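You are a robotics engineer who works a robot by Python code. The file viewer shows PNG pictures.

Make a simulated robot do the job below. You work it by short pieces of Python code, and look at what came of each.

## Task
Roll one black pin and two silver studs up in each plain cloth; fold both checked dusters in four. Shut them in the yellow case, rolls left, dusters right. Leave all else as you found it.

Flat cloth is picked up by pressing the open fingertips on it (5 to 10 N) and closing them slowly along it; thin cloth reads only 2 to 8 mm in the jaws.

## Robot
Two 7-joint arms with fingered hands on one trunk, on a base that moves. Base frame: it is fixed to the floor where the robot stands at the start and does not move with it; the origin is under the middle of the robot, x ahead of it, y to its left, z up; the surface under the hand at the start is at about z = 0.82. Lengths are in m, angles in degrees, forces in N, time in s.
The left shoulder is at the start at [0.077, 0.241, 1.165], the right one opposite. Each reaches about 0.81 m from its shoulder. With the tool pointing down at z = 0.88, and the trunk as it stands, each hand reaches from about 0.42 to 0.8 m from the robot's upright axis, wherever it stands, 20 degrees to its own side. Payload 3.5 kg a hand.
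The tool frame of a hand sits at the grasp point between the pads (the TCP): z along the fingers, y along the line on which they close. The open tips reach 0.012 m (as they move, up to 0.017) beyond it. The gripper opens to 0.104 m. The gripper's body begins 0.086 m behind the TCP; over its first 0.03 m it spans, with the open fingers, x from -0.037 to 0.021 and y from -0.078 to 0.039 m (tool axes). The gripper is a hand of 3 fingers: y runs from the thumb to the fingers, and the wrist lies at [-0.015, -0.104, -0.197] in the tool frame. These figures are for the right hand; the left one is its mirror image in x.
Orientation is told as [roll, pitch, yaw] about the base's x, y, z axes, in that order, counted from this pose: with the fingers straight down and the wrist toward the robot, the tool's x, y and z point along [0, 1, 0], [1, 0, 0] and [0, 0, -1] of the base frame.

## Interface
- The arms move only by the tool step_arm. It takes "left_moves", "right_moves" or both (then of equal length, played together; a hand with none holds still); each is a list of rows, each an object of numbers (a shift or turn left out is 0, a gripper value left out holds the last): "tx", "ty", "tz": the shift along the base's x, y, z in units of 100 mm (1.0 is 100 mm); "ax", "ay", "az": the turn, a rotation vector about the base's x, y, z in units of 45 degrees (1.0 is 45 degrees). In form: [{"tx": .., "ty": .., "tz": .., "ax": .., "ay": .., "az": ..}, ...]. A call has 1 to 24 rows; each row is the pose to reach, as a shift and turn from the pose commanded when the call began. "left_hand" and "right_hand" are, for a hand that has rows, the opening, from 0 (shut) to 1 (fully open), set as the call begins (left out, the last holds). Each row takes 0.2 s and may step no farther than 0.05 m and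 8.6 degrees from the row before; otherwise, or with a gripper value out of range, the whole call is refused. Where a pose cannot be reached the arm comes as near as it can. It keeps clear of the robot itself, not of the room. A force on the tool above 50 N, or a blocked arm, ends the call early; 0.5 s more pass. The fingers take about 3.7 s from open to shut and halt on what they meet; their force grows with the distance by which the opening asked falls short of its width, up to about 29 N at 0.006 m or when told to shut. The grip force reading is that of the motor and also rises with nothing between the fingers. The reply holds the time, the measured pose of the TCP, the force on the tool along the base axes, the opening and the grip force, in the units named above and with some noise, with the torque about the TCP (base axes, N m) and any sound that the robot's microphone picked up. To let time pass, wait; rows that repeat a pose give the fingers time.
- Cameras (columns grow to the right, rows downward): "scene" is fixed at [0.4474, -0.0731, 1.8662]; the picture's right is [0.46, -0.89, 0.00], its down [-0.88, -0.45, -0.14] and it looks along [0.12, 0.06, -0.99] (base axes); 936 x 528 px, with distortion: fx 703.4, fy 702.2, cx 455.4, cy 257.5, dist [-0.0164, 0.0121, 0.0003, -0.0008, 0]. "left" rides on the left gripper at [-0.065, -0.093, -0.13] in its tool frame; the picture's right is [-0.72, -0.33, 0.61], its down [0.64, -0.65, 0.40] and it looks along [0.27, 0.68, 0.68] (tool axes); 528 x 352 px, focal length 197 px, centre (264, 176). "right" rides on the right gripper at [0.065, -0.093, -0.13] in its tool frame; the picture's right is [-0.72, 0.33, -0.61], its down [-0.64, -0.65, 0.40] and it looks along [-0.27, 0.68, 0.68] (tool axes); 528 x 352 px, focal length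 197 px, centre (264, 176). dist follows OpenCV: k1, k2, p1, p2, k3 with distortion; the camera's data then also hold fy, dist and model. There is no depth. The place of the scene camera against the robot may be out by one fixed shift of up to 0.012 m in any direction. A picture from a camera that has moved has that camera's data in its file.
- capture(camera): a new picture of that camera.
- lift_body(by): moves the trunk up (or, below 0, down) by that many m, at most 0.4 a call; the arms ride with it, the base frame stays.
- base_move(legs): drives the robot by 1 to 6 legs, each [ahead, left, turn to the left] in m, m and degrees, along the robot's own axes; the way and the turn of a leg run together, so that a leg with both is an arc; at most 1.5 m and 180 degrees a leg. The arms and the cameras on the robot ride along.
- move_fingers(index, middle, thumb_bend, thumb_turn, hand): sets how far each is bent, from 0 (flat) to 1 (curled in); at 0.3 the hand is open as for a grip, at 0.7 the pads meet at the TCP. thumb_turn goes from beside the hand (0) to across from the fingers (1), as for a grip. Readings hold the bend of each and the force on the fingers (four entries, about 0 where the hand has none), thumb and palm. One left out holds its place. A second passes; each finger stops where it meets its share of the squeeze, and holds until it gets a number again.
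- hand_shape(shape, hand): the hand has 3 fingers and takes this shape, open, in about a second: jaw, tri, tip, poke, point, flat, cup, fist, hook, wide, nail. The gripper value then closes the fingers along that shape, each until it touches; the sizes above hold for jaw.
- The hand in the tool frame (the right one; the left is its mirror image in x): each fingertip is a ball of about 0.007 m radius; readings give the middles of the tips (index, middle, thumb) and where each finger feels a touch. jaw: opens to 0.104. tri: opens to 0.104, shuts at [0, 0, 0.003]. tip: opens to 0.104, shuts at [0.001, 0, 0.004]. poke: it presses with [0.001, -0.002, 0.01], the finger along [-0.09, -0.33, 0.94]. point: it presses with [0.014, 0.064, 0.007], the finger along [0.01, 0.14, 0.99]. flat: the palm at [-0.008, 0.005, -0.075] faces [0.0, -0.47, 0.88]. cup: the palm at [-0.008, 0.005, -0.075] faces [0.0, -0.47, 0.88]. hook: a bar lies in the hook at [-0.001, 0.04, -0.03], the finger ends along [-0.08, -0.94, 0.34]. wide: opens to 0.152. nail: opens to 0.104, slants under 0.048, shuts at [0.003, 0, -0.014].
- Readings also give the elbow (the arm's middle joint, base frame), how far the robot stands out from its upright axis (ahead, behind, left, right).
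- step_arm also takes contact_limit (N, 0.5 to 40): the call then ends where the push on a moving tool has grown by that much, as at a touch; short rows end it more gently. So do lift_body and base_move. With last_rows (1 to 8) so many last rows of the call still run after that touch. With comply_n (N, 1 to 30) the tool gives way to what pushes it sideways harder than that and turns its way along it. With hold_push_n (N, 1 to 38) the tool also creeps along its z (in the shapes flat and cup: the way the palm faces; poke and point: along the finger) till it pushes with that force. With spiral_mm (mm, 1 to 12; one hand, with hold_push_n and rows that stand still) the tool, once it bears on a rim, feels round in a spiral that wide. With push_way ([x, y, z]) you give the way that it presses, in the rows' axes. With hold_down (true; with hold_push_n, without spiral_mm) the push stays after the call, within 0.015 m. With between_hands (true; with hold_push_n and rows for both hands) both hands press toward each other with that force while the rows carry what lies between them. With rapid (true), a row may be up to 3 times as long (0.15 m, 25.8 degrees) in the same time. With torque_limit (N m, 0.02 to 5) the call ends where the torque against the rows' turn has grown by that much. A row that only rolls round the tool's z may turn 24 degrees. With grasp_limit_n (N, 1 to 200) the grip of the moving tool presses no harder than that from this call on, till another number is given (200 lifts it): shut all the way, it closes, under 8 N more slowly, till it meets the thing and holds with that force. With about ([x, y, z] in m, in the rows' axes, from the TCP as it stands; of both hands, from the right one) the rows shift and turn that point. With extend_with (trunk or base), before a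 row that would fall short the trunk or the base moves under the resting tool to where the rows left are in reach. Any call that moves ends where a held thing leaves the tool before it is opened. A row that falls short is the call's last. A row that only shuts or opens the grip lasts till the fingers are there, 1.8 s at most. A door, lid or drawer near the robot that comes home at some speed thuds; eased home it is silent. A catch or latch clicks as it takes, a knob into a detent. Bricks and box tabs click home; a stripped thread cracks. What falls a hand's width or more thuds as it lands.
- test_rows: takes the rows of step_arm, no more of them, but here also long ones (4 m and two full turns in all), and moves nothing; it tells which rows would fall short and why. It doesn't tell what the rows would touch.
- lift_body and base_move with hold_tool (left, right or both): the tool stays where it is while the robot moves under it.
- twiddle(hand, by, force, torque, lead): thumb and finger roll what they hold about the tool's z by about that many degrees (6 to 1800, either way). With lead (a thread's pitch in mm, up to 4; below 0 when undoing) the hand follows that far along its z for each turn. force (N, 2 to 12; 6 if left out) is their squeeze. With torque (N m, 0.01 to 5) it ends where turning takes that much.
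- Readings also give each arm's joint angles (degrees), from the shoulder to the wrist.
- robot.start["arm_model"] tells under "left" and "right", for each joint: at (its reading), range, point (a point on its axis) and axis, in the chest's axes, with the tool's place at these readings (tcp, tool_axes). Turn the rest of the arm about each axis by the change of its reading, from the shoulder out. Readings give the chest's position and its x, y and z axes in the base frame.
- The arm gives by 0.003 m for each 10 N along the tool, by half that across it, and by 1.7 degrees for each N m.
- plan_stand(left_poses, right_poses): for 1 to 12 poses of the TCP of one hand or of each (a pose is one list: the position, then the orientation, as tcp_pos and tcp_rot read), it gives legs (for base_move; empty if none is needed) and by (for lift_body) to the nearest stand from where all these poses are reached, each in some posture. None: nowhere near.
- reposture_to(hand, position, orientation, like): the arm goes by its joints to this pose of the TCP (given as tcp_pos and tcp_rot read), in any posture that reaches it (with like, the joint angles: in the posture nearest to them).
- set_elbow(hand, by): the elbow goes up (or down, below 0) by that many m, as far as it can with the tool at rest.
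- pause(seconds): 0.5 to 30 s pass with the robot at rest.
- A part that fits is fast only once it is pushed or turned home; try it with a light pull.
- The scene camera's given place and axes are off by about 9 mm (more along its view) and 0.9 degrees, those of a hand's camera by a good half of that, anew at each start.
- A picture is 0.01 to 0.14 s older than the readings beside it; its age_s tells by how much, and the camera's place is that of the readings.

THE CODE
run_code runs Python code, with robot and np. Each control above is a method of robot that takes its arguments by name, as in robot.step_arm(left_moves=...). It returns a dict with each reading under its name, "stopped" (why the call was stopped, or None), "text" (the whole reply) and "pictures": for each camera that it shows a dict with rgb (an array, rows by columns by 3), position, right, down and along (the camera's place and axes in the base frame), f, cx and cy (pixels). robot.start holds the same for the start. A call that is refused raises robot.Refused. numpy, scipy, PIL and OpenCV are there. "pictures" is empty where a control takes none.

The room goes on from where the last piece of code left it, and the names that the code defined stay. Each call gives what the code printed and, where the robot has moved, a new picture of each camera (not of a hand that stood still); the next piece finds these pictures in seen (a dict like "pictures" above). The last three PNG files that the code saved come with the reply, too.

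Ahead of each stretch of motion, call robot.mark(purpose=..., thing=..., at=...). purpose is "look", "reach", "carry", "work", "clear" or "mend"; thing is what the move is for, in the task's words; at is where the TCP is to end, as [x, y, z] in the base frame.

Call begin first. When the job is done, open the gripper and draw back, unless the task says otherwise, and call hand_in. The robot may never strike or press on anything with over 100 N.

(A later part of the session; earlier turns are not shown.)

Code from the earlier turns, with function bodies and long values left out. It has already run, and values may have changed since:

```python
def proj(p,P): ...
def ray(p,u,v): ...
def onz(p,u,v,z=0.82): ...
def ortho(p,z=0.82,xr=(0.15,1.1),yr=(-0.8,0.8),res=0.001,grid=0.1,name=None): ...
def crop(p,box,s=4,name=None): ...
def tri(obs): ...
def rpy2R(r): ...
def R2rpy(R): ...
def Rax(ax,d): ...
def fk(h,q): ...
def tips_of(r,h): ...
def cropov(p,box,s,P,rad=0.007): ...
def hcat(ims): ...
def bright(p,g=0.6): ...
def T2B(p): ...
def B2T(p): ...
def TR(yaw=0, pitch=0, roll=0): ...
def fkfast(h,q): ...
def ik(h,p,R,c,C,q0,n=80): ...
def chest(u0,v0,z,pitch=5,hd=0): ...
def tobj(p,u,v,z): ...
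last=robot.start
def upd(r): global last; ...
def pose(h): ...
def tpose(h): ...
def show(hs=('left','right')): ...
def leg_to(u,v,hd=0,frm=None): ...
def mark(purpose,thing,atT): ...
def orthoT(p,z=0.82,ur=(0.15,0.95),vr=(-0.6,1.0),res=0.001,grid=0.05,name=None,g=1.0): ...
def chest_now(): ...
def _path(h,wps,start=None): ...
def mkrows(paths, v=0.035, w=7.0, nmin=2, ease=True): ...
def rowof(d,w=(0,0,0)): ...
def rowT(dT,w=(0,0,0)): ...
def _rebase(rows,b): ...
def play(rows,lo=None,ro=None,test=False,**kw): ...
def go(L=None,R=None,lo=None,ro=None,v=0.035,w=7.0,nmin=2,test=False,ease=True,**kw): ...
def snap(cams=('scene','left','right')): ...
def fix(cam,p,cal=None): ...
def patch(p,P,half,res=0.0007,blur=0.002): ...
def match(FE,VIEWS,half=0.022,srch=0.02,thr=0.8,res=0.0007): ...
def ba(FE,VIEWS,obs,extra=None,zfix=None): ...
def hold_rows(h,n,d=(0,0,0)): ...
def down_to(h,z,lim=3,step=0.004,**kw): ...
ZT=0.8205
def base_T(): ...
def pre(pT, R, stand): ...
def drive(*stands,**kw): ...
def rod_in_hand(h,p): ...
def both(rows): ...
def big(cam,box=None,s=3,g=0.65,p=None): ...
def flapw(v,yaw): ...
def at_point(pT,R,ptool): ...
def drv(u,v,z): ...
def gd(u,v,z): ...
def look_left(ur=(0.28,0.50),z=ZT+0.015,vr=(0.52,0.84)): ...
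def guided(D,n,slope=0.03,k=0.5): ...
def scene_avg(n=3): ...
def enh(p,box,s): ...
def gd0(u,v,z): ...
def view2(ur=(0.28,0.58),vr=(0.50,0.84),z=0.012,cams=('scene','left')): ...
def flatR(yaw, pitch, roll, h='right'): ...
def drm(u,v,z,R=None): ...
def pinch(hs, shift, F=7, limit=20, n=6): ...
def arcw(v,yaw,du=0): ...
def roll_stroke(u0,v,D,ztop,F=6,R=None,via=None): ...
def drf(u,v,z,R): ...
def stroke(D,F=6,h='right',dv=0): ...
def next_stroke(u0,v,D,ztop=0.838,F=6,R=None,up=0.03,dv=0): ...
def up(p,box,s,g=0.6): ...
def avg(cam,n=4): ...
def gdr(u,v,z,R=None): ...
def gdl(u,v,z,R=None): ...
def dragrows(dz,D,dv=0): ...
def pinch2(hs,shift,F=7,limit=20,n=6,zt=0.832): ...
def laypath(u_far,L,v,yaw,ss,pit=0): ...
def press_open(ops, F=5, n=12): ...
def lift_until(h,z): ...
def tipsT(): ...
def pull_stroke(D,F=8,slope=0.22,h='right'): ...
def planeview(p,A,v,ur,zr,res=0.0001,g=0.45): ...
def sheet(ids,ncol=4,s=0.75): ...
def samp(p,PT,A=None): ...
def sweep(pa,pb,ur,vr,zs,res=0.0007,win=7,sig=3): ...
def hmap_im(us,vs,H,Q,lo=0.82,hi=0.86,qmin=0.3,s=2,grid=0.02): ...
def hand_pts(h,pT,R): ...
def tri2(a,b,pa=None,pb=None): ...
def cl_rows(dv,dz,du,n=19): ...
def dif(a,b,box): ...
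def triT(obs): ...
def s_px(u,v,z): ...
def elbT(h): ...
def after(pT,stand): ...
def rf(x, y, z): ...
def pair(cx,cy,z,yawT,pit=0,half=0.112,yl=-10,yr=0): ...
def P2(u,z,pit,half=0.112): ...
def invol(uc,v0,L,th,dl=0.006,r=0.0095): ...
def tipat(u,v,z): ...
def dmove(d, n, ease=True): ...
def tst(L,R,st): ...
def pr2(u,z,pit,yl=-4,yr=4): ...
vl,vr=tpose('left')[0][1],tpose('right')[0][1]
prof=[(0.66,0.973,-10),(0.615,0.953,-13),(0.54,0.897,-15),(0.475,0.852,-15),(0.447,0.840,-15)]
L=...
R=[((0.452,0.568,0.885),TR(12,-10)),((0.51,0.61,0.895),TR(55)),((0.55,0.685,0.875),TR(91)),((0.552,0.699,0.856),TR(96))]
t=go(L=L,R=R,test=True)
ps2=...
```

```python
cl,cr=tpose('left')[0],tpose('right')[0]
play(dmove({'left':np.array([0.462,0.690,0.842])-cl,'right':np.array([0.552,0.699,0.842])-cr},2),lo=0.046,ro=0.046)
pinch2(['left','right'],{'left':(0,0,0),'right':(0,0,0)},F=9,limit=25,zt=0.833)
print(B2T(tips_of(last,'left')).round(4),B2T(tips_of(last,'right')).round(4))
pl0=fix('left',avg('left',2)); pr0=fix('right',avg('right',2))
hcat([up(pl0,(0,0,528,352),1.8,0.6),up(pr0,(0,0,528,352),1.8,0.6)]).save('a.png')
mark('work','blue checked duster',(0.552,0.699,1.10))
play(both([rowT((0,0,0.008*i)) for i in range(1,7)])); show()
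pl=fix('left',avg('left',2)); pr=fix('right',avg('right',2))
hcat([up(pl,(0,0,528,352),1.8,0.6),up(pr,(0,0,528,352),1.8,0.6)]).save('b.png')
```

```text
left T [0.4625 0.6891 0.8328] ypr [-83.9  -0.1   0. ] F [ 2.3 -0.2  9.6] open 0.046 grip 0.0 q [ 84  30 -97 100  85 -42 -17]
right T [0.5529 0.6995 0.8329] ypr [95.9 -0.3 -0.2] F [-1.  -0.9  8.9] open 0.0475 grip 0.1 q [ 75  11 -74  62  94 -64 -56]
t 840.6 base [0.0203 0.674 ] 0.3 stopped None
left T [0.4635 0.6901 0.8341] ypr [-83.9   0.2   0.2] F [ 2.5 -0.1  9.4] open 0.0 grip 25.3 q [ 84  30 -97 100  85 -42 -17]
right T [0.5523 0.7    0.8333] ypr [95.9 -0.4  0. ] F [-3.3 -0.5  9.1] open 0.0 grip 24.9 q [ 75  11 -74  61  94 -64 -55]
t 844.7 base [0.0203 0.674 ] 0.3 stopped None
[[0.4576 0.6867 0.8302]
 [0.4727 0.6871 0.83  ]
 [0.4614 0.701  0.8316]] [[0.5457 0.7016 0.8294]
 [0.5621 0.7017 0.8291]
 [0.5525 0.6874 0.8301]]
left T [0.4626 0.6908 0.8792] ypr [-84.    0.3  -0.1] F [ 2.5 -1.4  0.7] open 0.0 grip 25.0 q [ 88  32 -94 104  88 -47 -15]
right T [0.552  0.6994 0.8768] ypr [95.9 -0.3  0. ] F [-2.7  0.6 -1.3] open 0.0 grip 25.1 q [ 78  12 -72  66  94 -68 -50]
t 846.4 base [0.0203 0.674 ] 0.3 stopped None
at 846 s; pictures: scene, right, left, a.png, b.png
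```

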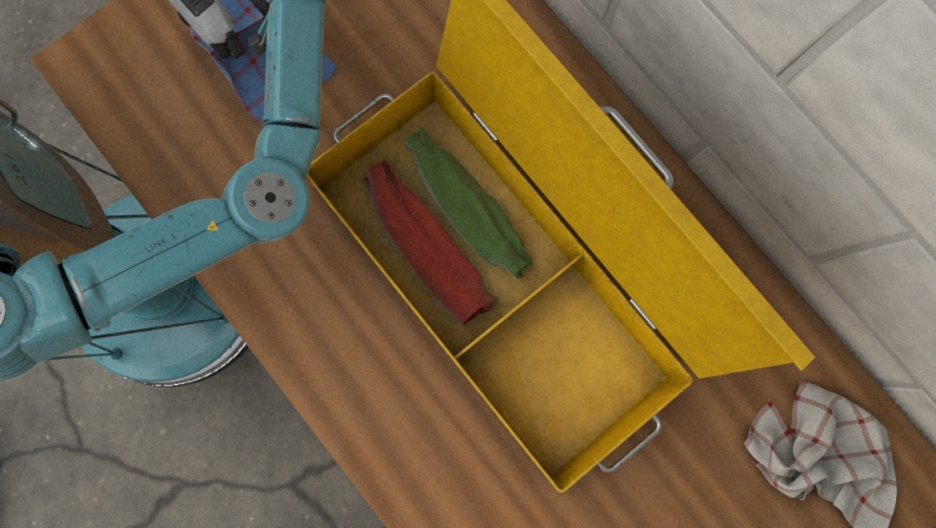

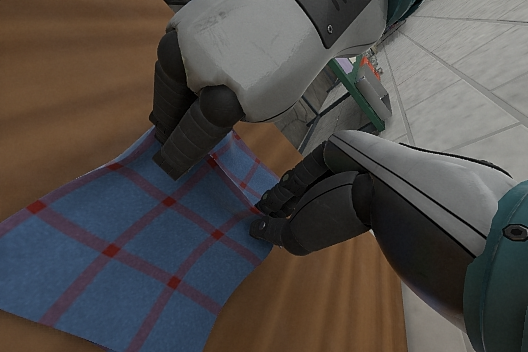

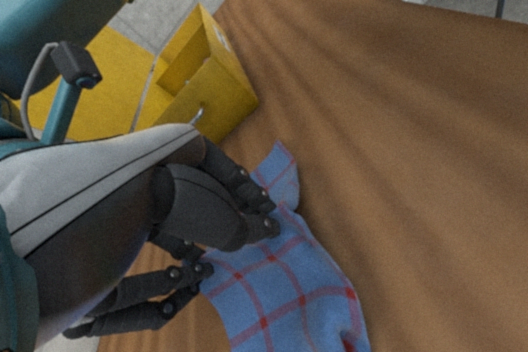

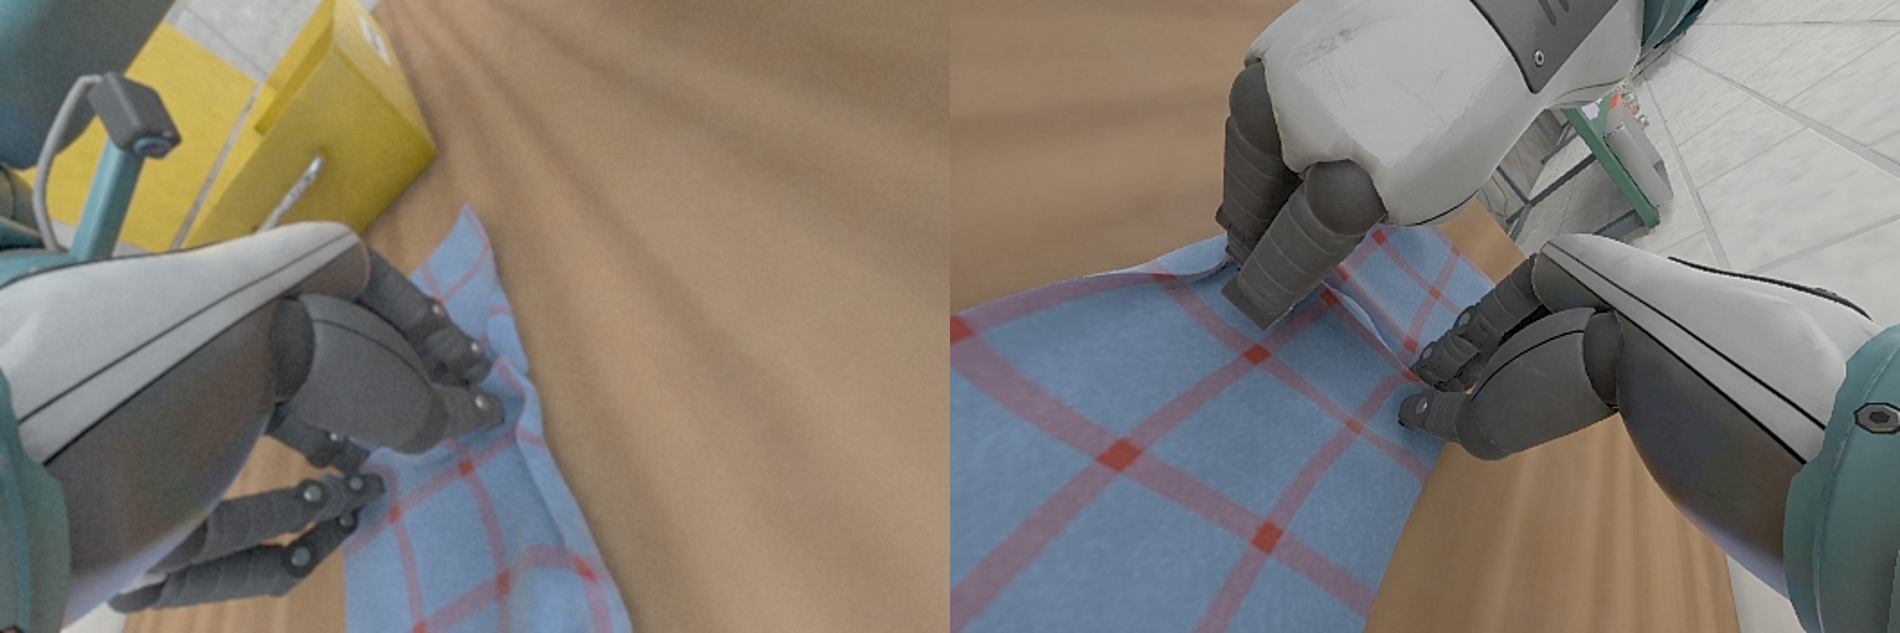

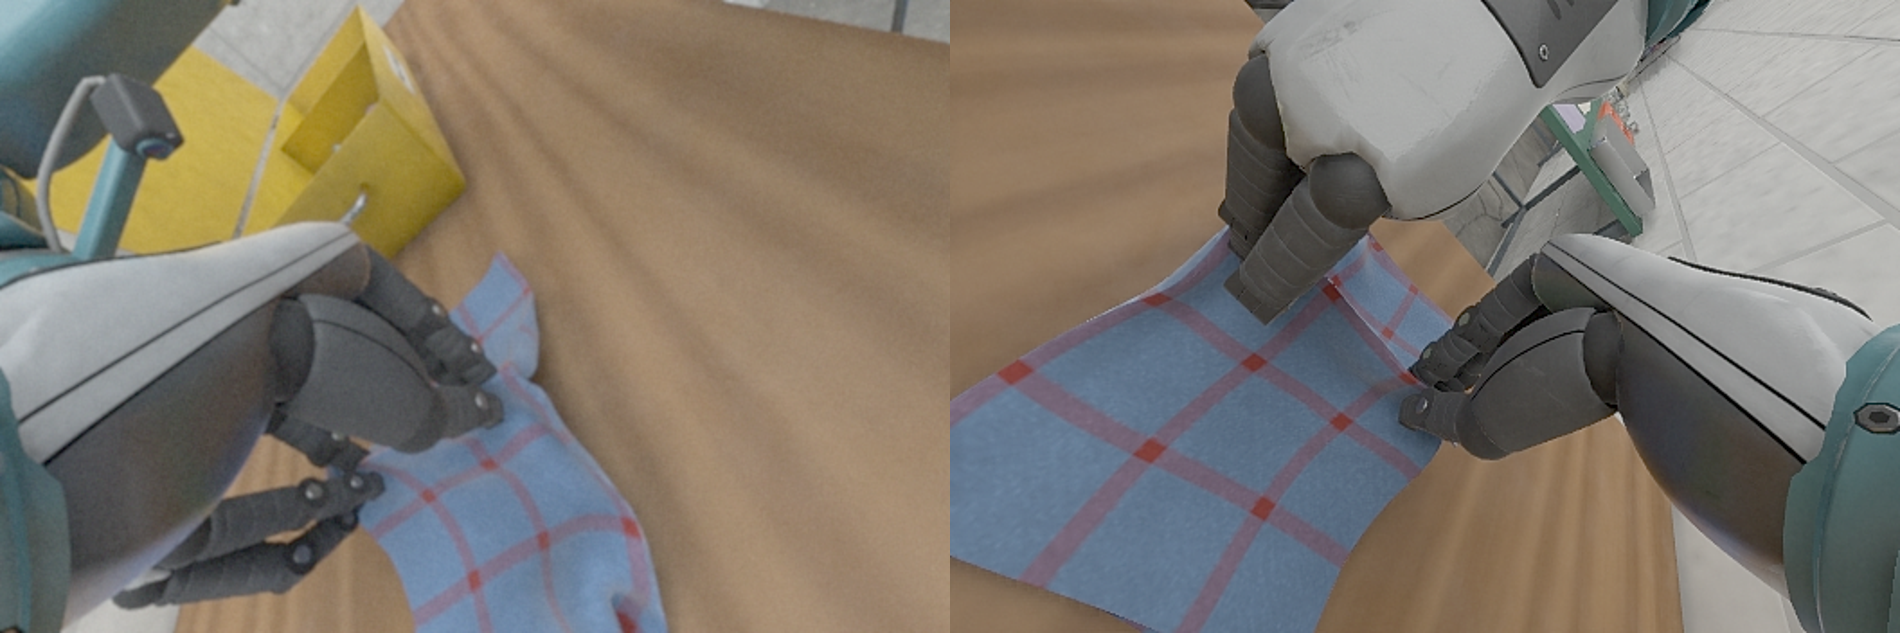

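```python
cl,cr=tpose('left')[0],tpose('right')[0]; print(cr-cl)
d=np.linalg.norm((cr-cl)[:2])-0.001
stand=(0.02,0.03,0)
# after the drive the panel hangs over the right part of the right compartment
tl=((0.505,-0.075,1.105),TR(-90)); tr=((0.505+d,-0.075,1.105),TR(90))
l1,r1=pre(*tl,stand),pre(*tr,stand); print(l1[0],r1[0])
L=[(cl+[0,0,0.12],TR(-85)),l1]; R=[(cr+[0,0,0.123],TR(95)),r1]
go(L=L,R=R,test=True)
prof=[(-0.075,0.985,0),(-0.06,0.965,0),(-0.02,0.925,5),(0.03,0.872,10),(0.058,0.846,15)]
for s_ in [(0.02,0.03,0),(0.02,0.08,0),(0.04,0.08,0)]:
    print(s_)
    tst([(cl+[s_[0]-0.02,s_[1]-0.674,0.12],TR(-85)),tl]+[((0.505,v,z),TR(-90,p)) for v,z,p in prof],[(cr+[s_[0]-0.02,s_[1]-0.674,0.12],TR(95)),tr]+[((0.505+d,v,z),TR(90,0)) for v,z,p in prof],s_)
```

```text
[ 0.0894  0.0086 -0.0024]
[0.5058 0.5715 1.105 ] [0.5946 0.572  1.105 ]
10 rows: every row is in reach
left fingertips at the last pose, as now bent (base frame): [[0.686, 0.319, 1.1], [0.699, 0.313, 1.1], [0.696, 0.329, 1.101]]
right fingertips at the last pose, as now bent (base frame): [[0.77, 0.288, 1.1], [0.784, 0.281, 1.1], [0.768, 0.273, 1.101]]
(0.02, 0.03, 0)
19 rows: every row is in reach
left fingertips at the last pose, as now bent (base frame): [[0.739, 0.443, 0.841], [0.752, 0.436, 0.84], [0.749, 0.452, 0.845]]
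right fingertips at the last pose, as now bent (base frame): [[0.823, 0.41, 0.841], [0.837, 0.403, 0.841], [0.821, 0.395, 0.842]]
(0.02, 0.08, 0)
20 rows: every row is in reach
left fingertips at the last pose, as now bent (base frame): [[0.719, 0.397, 0.841], [0.733, 0.39, 0.84], [0.73, 0.406, 0.845]]
right fingertips at the last pose, as now bent (base frame): [[0.803, 0.365, 0.841], [0.817, 0.357, 0.841], [0.801, 0.349, 0.842]]
(0.04, 0.08, 0)
20 rows: every row is in reach
left fingertips at the last pose, as now bent (base frame): [[0.701, 0.405, 0.841], [0.714, 0.398, 0.84], [0.711, 0.414, 0.845]]
right fingertips at the last pose, as now bent (base frame): [[0.784, 0.373, 0.841], [0.799, 0.365, 0.841], [0.783, 0.357, 0.842]]
at 846 s; pictures: scene
```

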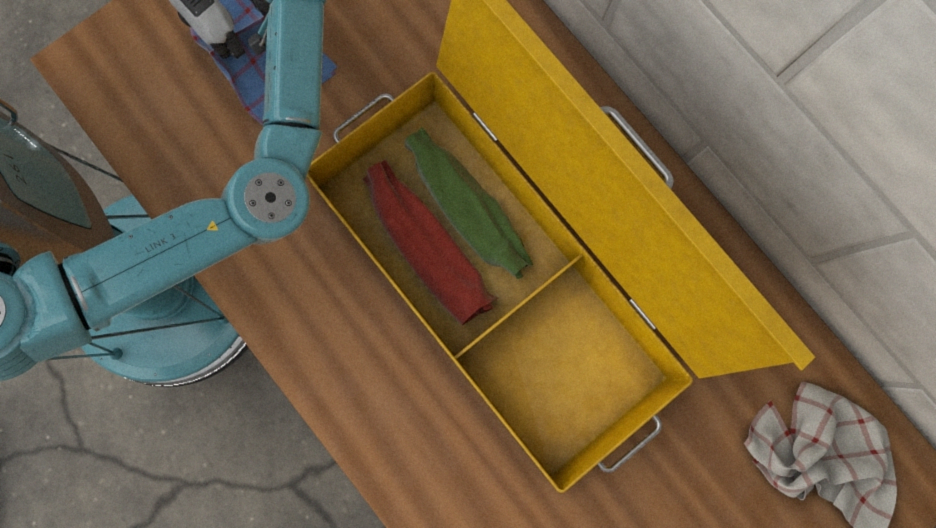

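```python
stand=(0.02,0.05,0)
tl=((0.50,-0.02,1.105),TR(-90)); tr=((0.50+d,-0.02,1.105),TR(90))
l1,r1=pre(*tl,stand),pre(*tr,stand)
mark('carry','blue checked duster',(0.59,0.062,0.846))
go(L=[(cl+[0,0,0.12],TR(-85)),l1],R=[(cr+[-0.0005,0,0.1225],TR(95)),r1],v=0.02); show()
pl=fix('left',avg('left',3)); pr=fix('right',avg('right',3)); ps2=fix('scene',scene_avg(3))
hcat([up(pl,(120,80,420,330),3.1,0.6),up(pr,(100,100,400,350),3.1,0.6)]).save('b.png')
up(ps2,(130,0,430,200),4,0.7).save('c.png')
print(after(elbT('right'),stand))
```

```text
left T [0.5008 0.6057 1.1047] ypr [-89.6  -0.2  -0.2] F [ 2.  -1.1  2.3] open 0.0 grip 25.1 q [109  12 -79  78 111 -70 -22]
right T [0.5896 0.6068 1.104 ] ypr [90.5 -0.3  0. ] F [-1.8  0.9 -1. ] open 0.0 grip 25.0 q [100  19 -62  60 104 -90 -45]
t 849.8 base [0.0203 0.674 ] 0.3 stopped None
[ 0.3881 -0.2629  1.189 ]
at 851 s; pictures: scene, right, left, b.png, c.png
```

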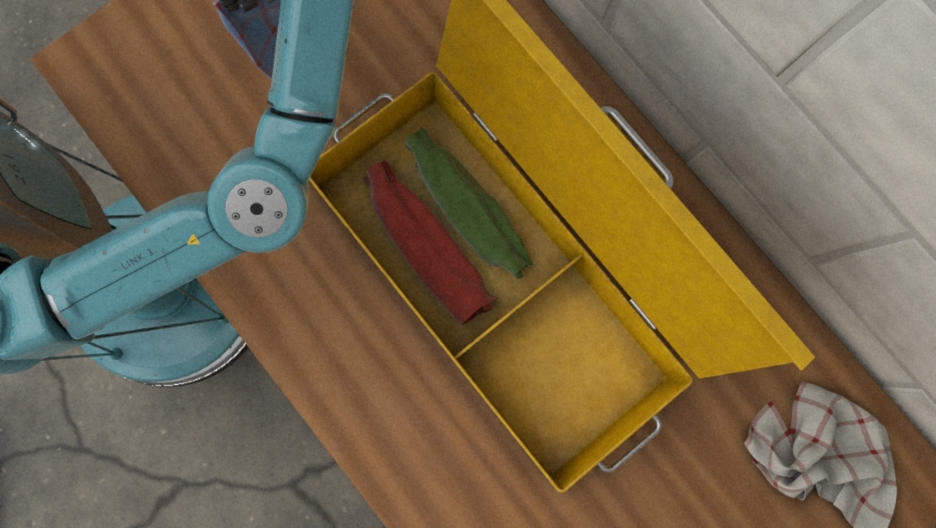

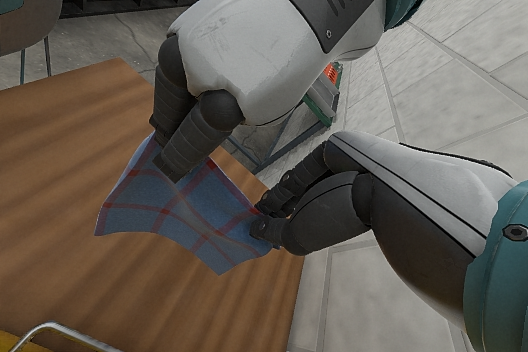

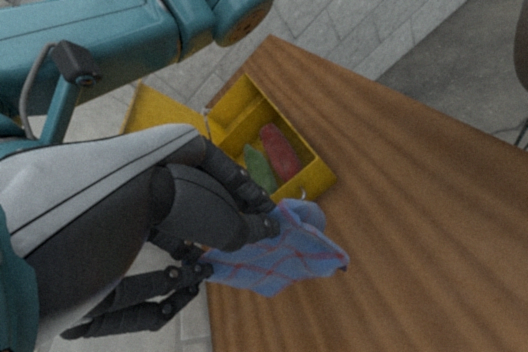

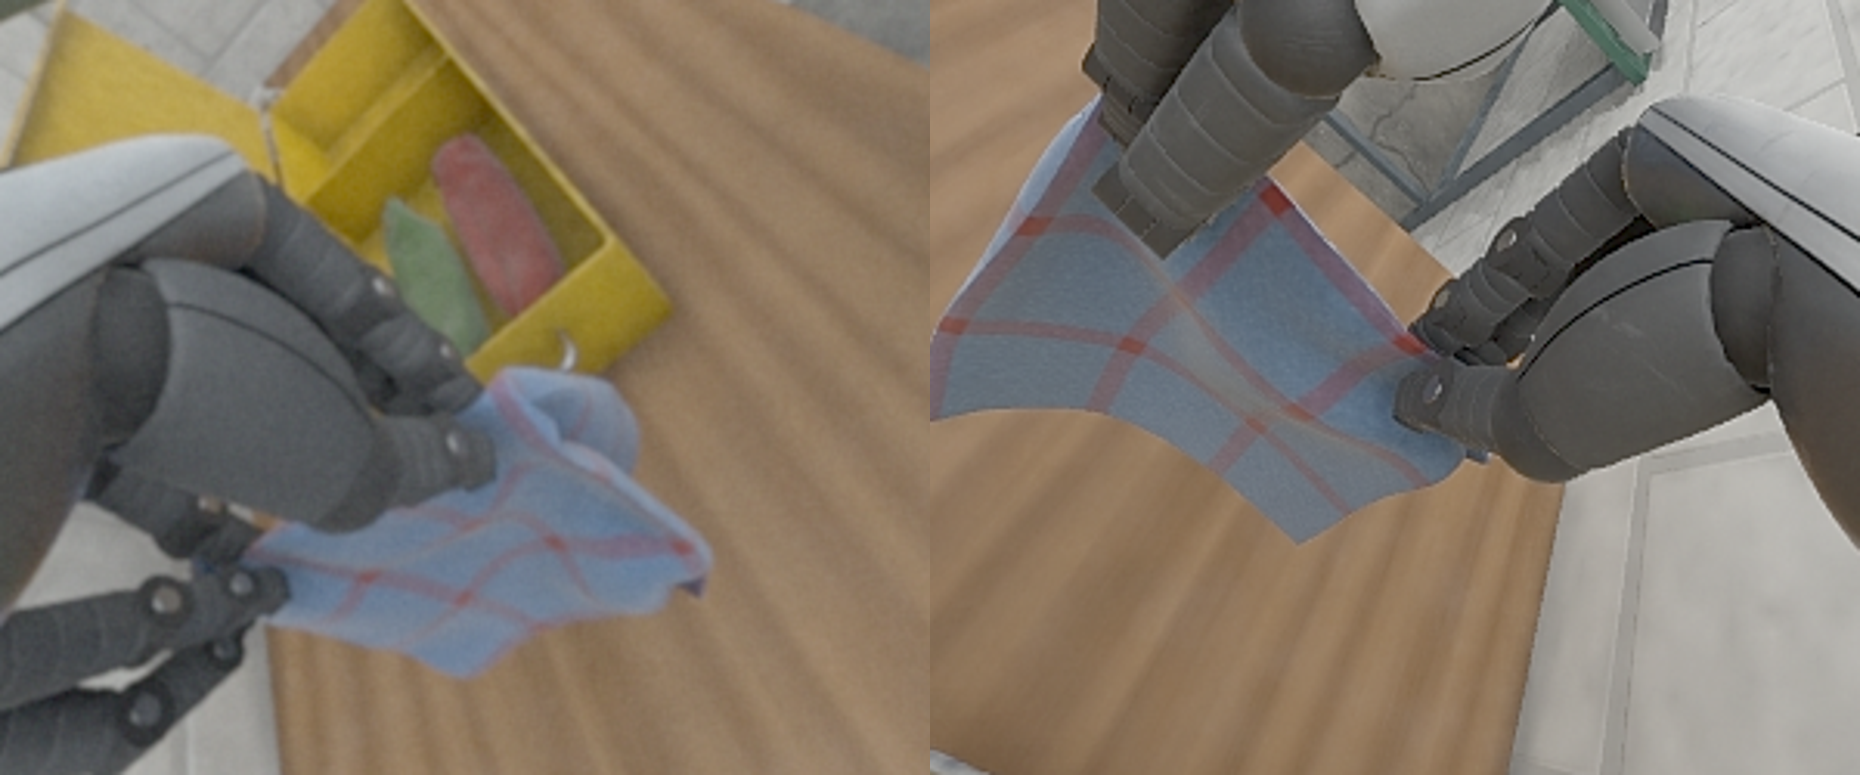

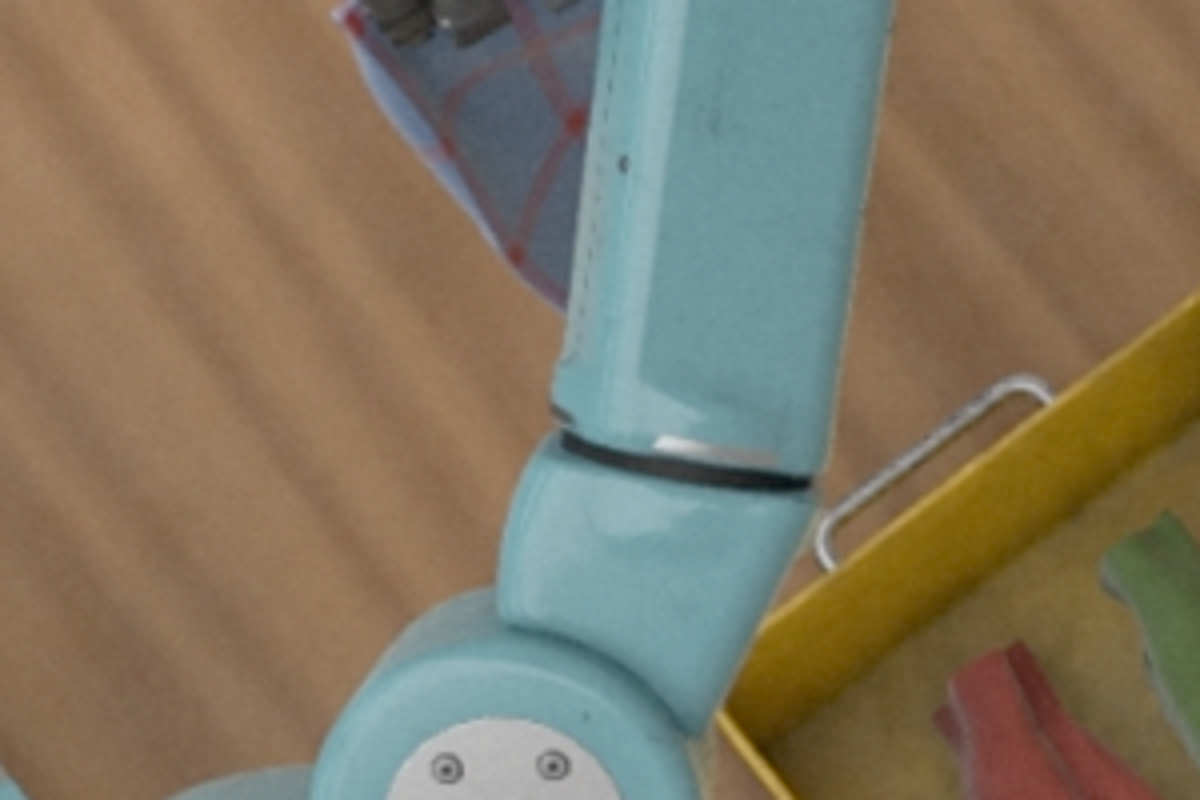

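```python
def onsph(p,x,y,c,r):
    o,d=ray(p,x,y); o,d=B2T(o),B2T(d); b=d@(o-c); D=b*b-((o-c)@(o-c)-r*r)
    return o+d*(-b+np.sqrt(max(D,0)))
cl,cr=tpose('left')[0],tpose('right')[0]
for nm,p,x,y,c in [('L near',pl,346,270,cl),('L far',pl,270,297,cr),('R near',pr,95,236,cl),('R far',pr,219,275,cr)]:
    print(nm,[ (onsph(p,x,y,c,r)-c).round(3).tolist() for r in (0.135,0.15)])
# red dots one and two checks below the ridge
for nm,p,x,y,c,r in [('L1',pl,298,192+0,cl,0.05)]: pass
```

```text
L near [[-0.004, 0.037, -0.13], [0.0, 0.034, -0.146]]
L far [[0.02, 0.016, -0.133], [0.029, 0.012, -0.147]]
R near [[-0.008, -0.055, -0.123], [-0.01, -0.052, -0.14]]
R far [[0.039, -0.023, -0.127], [0.045, -0.019, -0.142]]
at 851 s; pictures: none, as the robot has not moved
```

```python
stand=(0.02,0.03,0)
prof=[(-0.10,1.10,0),(-0.175,1.075,0),(-0.19,1.01,0),(-0.13,0.974,-5),(-0.07,0.946,-8),(-0.02,0.903,-3),(0.02,0.868,5),(0.055,0.847,12)]
def opp(u,v,z,lean,d=0.0888): return ((u,v,z),TR(-90,lean)),((u+d,v,z),TR(90,-lean))
seq=[opp(0.50,*x) for x in prof]
tst([s[0] for s in seq],[s[1] for s in seq],stand)
c_=np.array(last['chest position']); C_=np.array(last['chest axes']).T
q=np.array(last['right_joint angles'],float)
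for s in seq:
    pp,RR=pre(*s[1],stand); q,err,mg,P=ik('right',T2B(pp),RR,c_,C_,q); print(s[1][0],round(err,4),after(B2T(P[3]),stand).round(3))
```

```text
16 rows: every row is in reach
left fingertips at the last pose, as now bent (base frame): [[0.733, 0.442, 0.842], [0.747, 0.436, 0.842], [0.744, 0.451, 0.846]]
right fingertips at the last pose, as now bent (base frame): [[0.817, 0.411, 0.844], [0.831, 0.403, 0.844], [0.816, 0.395, 0.842]]
(0.5888, -0.1, 1.1) 0.0 [ 0.375 -0.322  1.187]
(0.5888, -0.175, 1.075) 0.0 [ 0.355 -0.364  1.176]
(0.5888, -0.19, 1.01) 0.0 [ 0.344 -0.379  1.144]
(0.5888, -0.13, 0.974) 0.0 [ 0.361 -0.349  1.134]
(0.5888, -0.07, 0.946) 0.0 [ 0.378 -0.308  1.125]
(0.5888, -0.02, 0.903) 0.0 [ 0.379 -0.281  1.094]
(0.5888, 0.02, 0.868) 0.0 [ 0.373 -0.259  1.061]
(0.5888, 0.055, 0.847) 0.0 [ 0.366 -0.235  1.038]
at 851 s; pictures: scene
```

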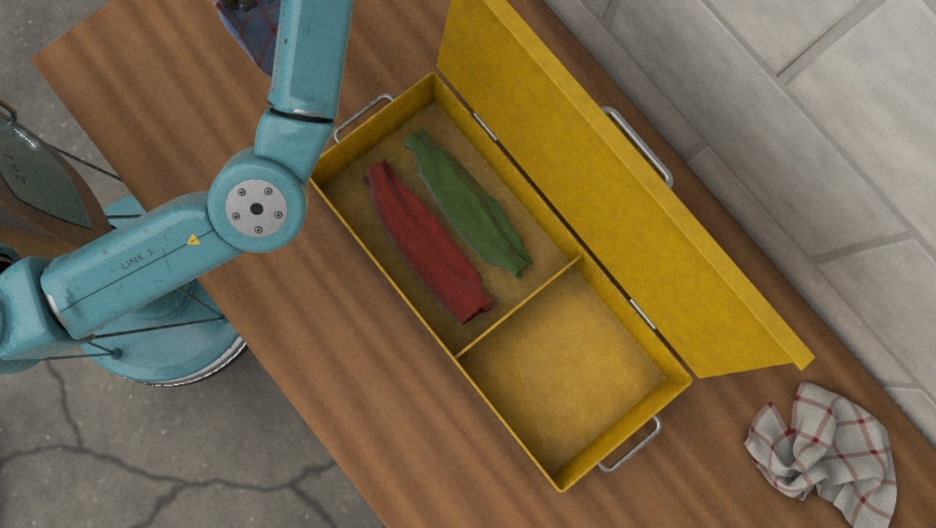

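```python
drive(stand); show()
go(L=[s[0] for s in seq[:5]],R=[s[1] for s in seq[:5]],v=0.016,w=3); show(); print(elbT('right'))
pl=fix('left',avg('left',2)); pr=fix('right',avg('right',2)); ps2=fix('scene',scene_avg(2))
hcat([up(pl,(0,0,528,352),1.8,0.6),up(pr,(0,0,528,352),1.8,0.6)]).save('b.png')
up(ps2,(420,220,760,528),3,0.7).save('c.png')
```

```text
left T [ 0.4997 -0.0382  1.1042] ypr [-89.9  -0.2  -0.1] F [ 3.  -1.2  1.5] open 0.0 grip 24.9 q [109  12 -79  78 111 -70 -22]
right T [ 0.5889 -0.0378  1.1044] ypr [90.1 -0.2  0. ] F [-1.5  0.7 -0.7] open 0.0 grip 24.8 q [100  19 -62  60 104 -90 -45]
t 855.1 base [0.0187 0.0341] 0.1 stopped None
left T [ 0.5003 -0.0702  0.9456] ypr [-89.8  -7.8   0.2] F [ 1.2 -0.7  1.8] open 0.0 grip 24.9 q [ 93  13 -90  83 103 -47 -27]
right T [ 0.5886 -0.0706  0.9454] ypr [90.1  8.   0.3] F [-1.5 -0.  -0.6] open 0.0 grip 24.9 q [ 86  23 -68  67  94 -82 -50]
t 860.7 base [0.0187 0.0338] 0.1 stopped None
[ 0.376 -0.301  1.114]
at 861 s; pictures: scene, right, left, b.png, c.png
```

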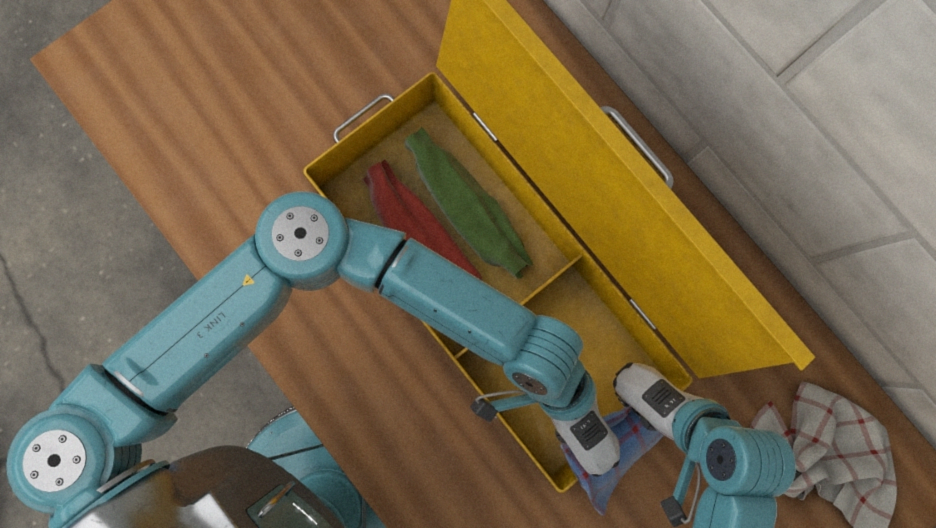

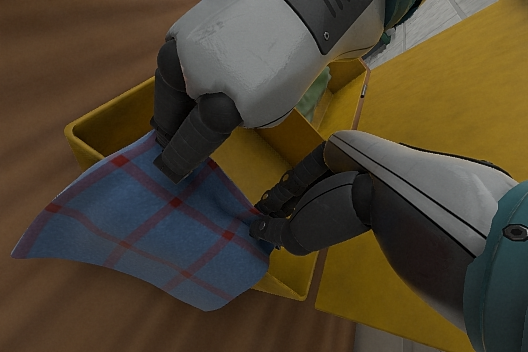

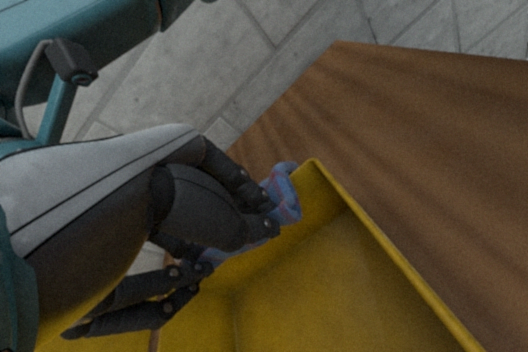

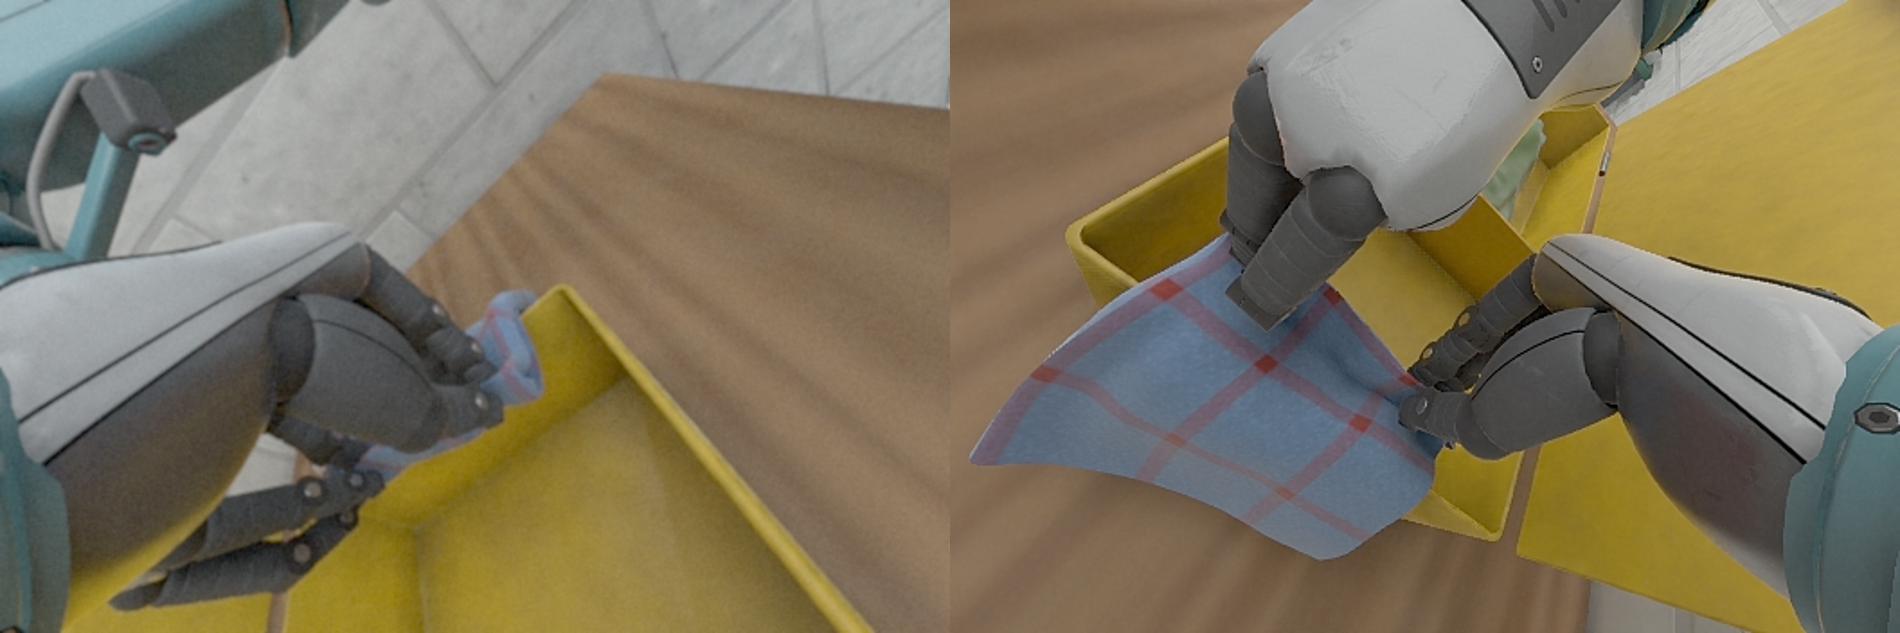

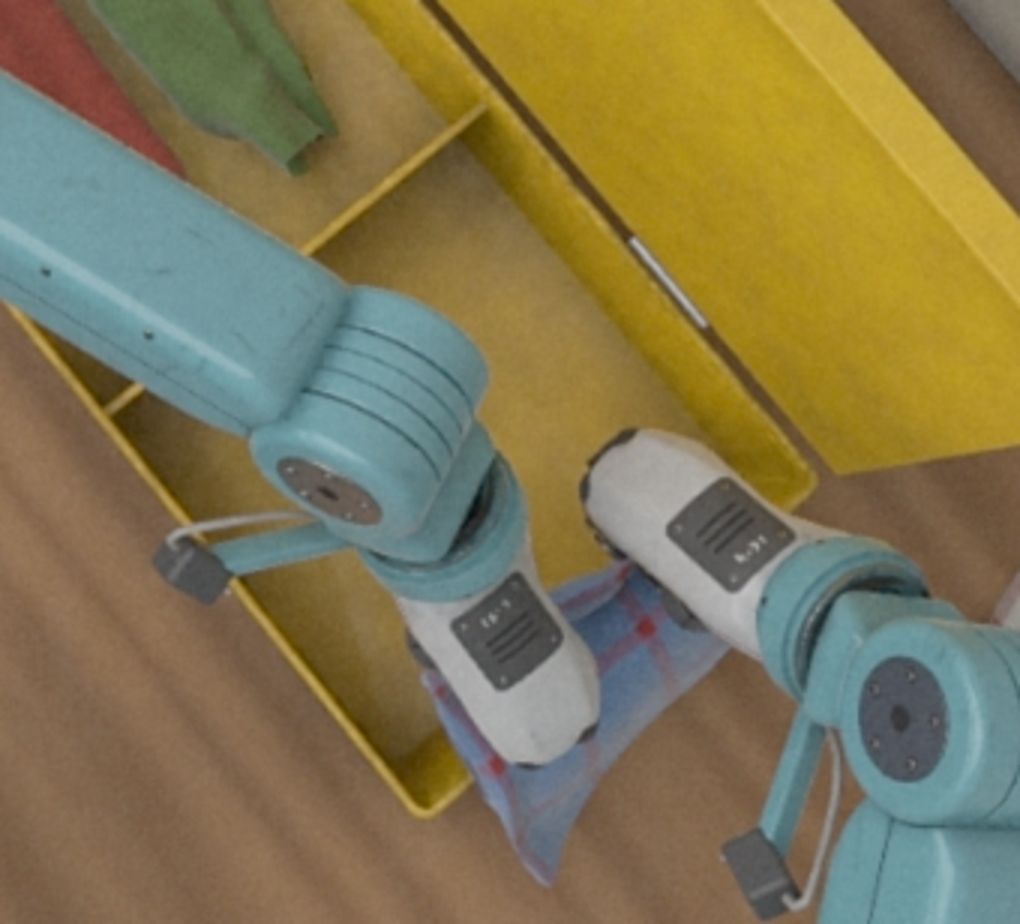

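```python
seq2=[opp(0.50,*x) for x in [(-0.02,0.903,-3),(0.02,0.868,5),(0.05,0.848,12)]]
go(L=[s[0] for s in seq2],R=[s[1] for s in seq2],v=0.014,w=3); show()
pl=fix('left',avg('left',2)); pr=fix('right',avg('right',2)); ps2=fix('scene',scene_avg(2))
hcat([up(pl,(0,0,528,352),1.8,0.55),up(pr,(0,0,528,352),1.8,0.55)]).save('b.png')
hcat([orthoT(p,z=0.832,ur=(0.42,0.70),vr=(-0.14,0.14),res=0.0005,grid=0.02,g=0.6) for p in (pl,pr,ps2)]).save('c.png')
```

```text
left T [0.4996 0.0504 0.8487] ypr [-90.4  11.7  -0.3] F [ 0.9 -2.7  2.3] open 0.0 grip 25.3 q [  92   20 -100   86   96  -54  -28]
right T [0.5886 0.05   0.849 ] ypr [ 90.  -12.   -0.5] F [-1.4 -0.4  1.2] open 0.0 grip 24.9 q [ 70  11 -61  55  97 -63 -64]
t 864.3 base [0.0187 0.0338] 0.1 stopped None
at 864 s; pictures: scene, right, left, b.png, c.png
```

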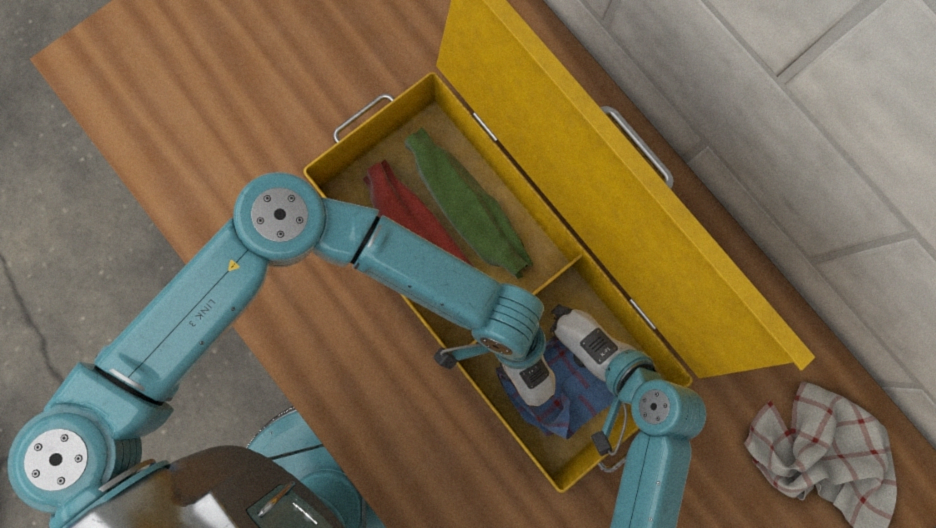

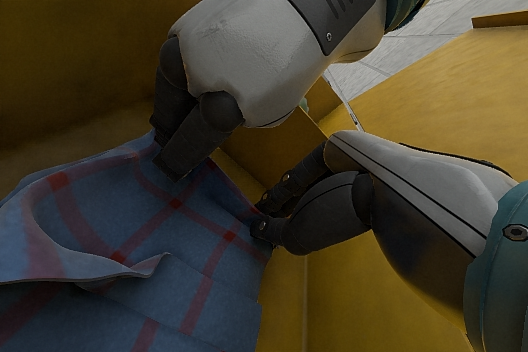

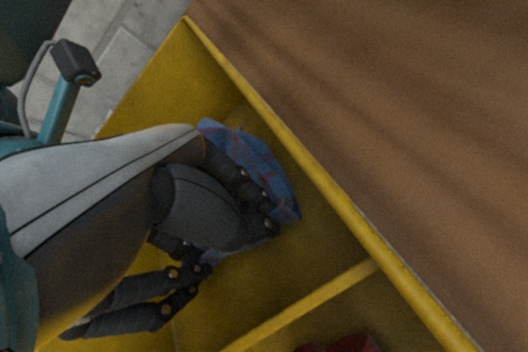

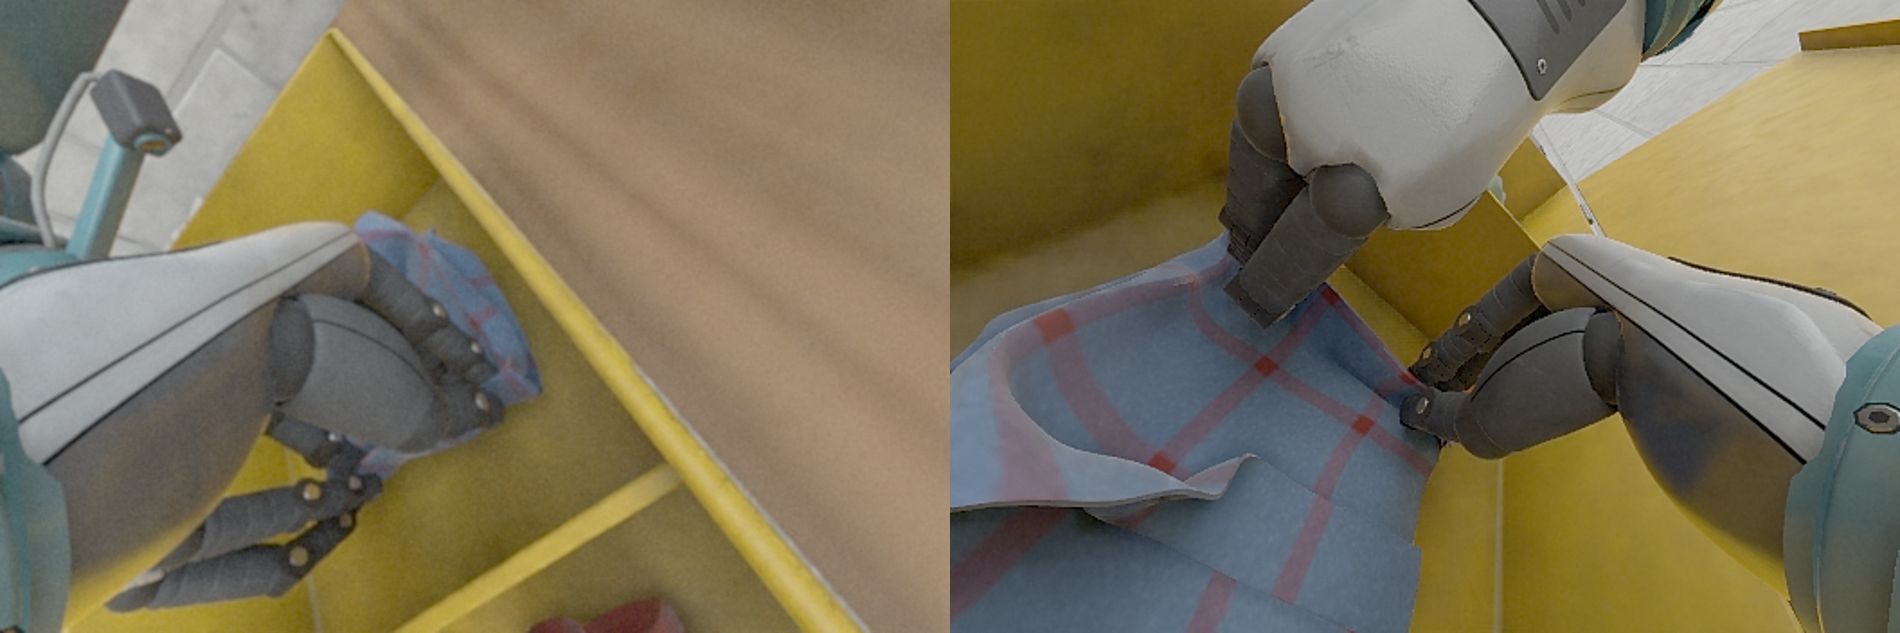

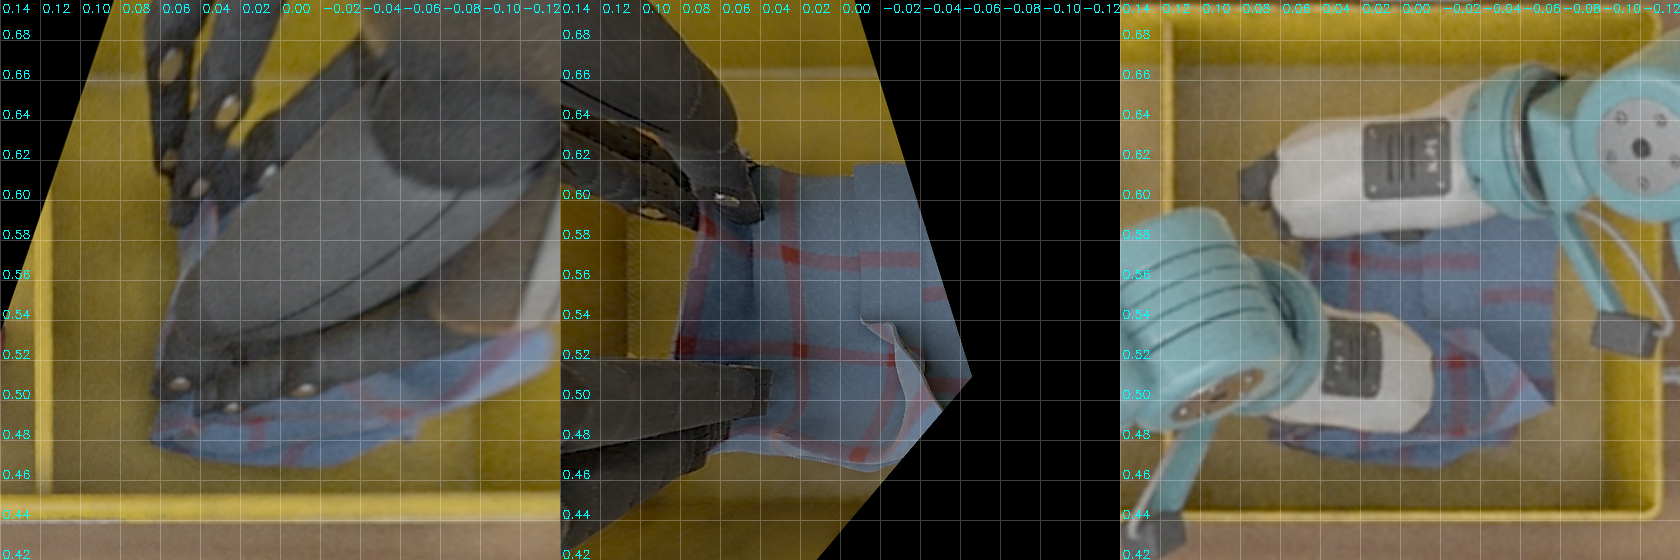

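```python
mark('mend','blue checked duster',(0.589,0.06,0.845))
seq3=[opp(0.50,*x) for x in [(0.02,0.876,6),(-0.02,0.917,0),(-0.05,0.952,-3)]]
go(L=[s[0] for s in seq3],R=[s[1] for s in seq3],v=0.016,w=3); show()
pl=fix('left',avg('left',2)); pr=fix('right',avg('right',2)); ps2=fix('scene',scene_avg(2))
hcat([up(pl,(100,80,420,330),3,0.5),up(pr,(0,100,320,350),3,0.5)]).save('b.png')
up(ps2,(470,300,720,528),4,0.6).save('c.png')
```

```text
left T [ 0.5    -0.0504  0.952 ] ypr [-89.8  -3.1  -0.1] F [ 2.3 -1.   1.5] open 0.0 grip 25.0 q [ 95  14 -90  84 102 -52 -25]
right T [ 0.5892 -0.0495  0.9519] ypr [90.1  2.8  0.2] F [-2.   1.  -1.4] open 0.0 grip 25.0 q [ 84  22 -65  67  96 -80 -50]
t 867.2 base [0.0187 0.0338] 0.1 stopped None
at 867 s; pictures: scene, right, left, b.png, c.png
```

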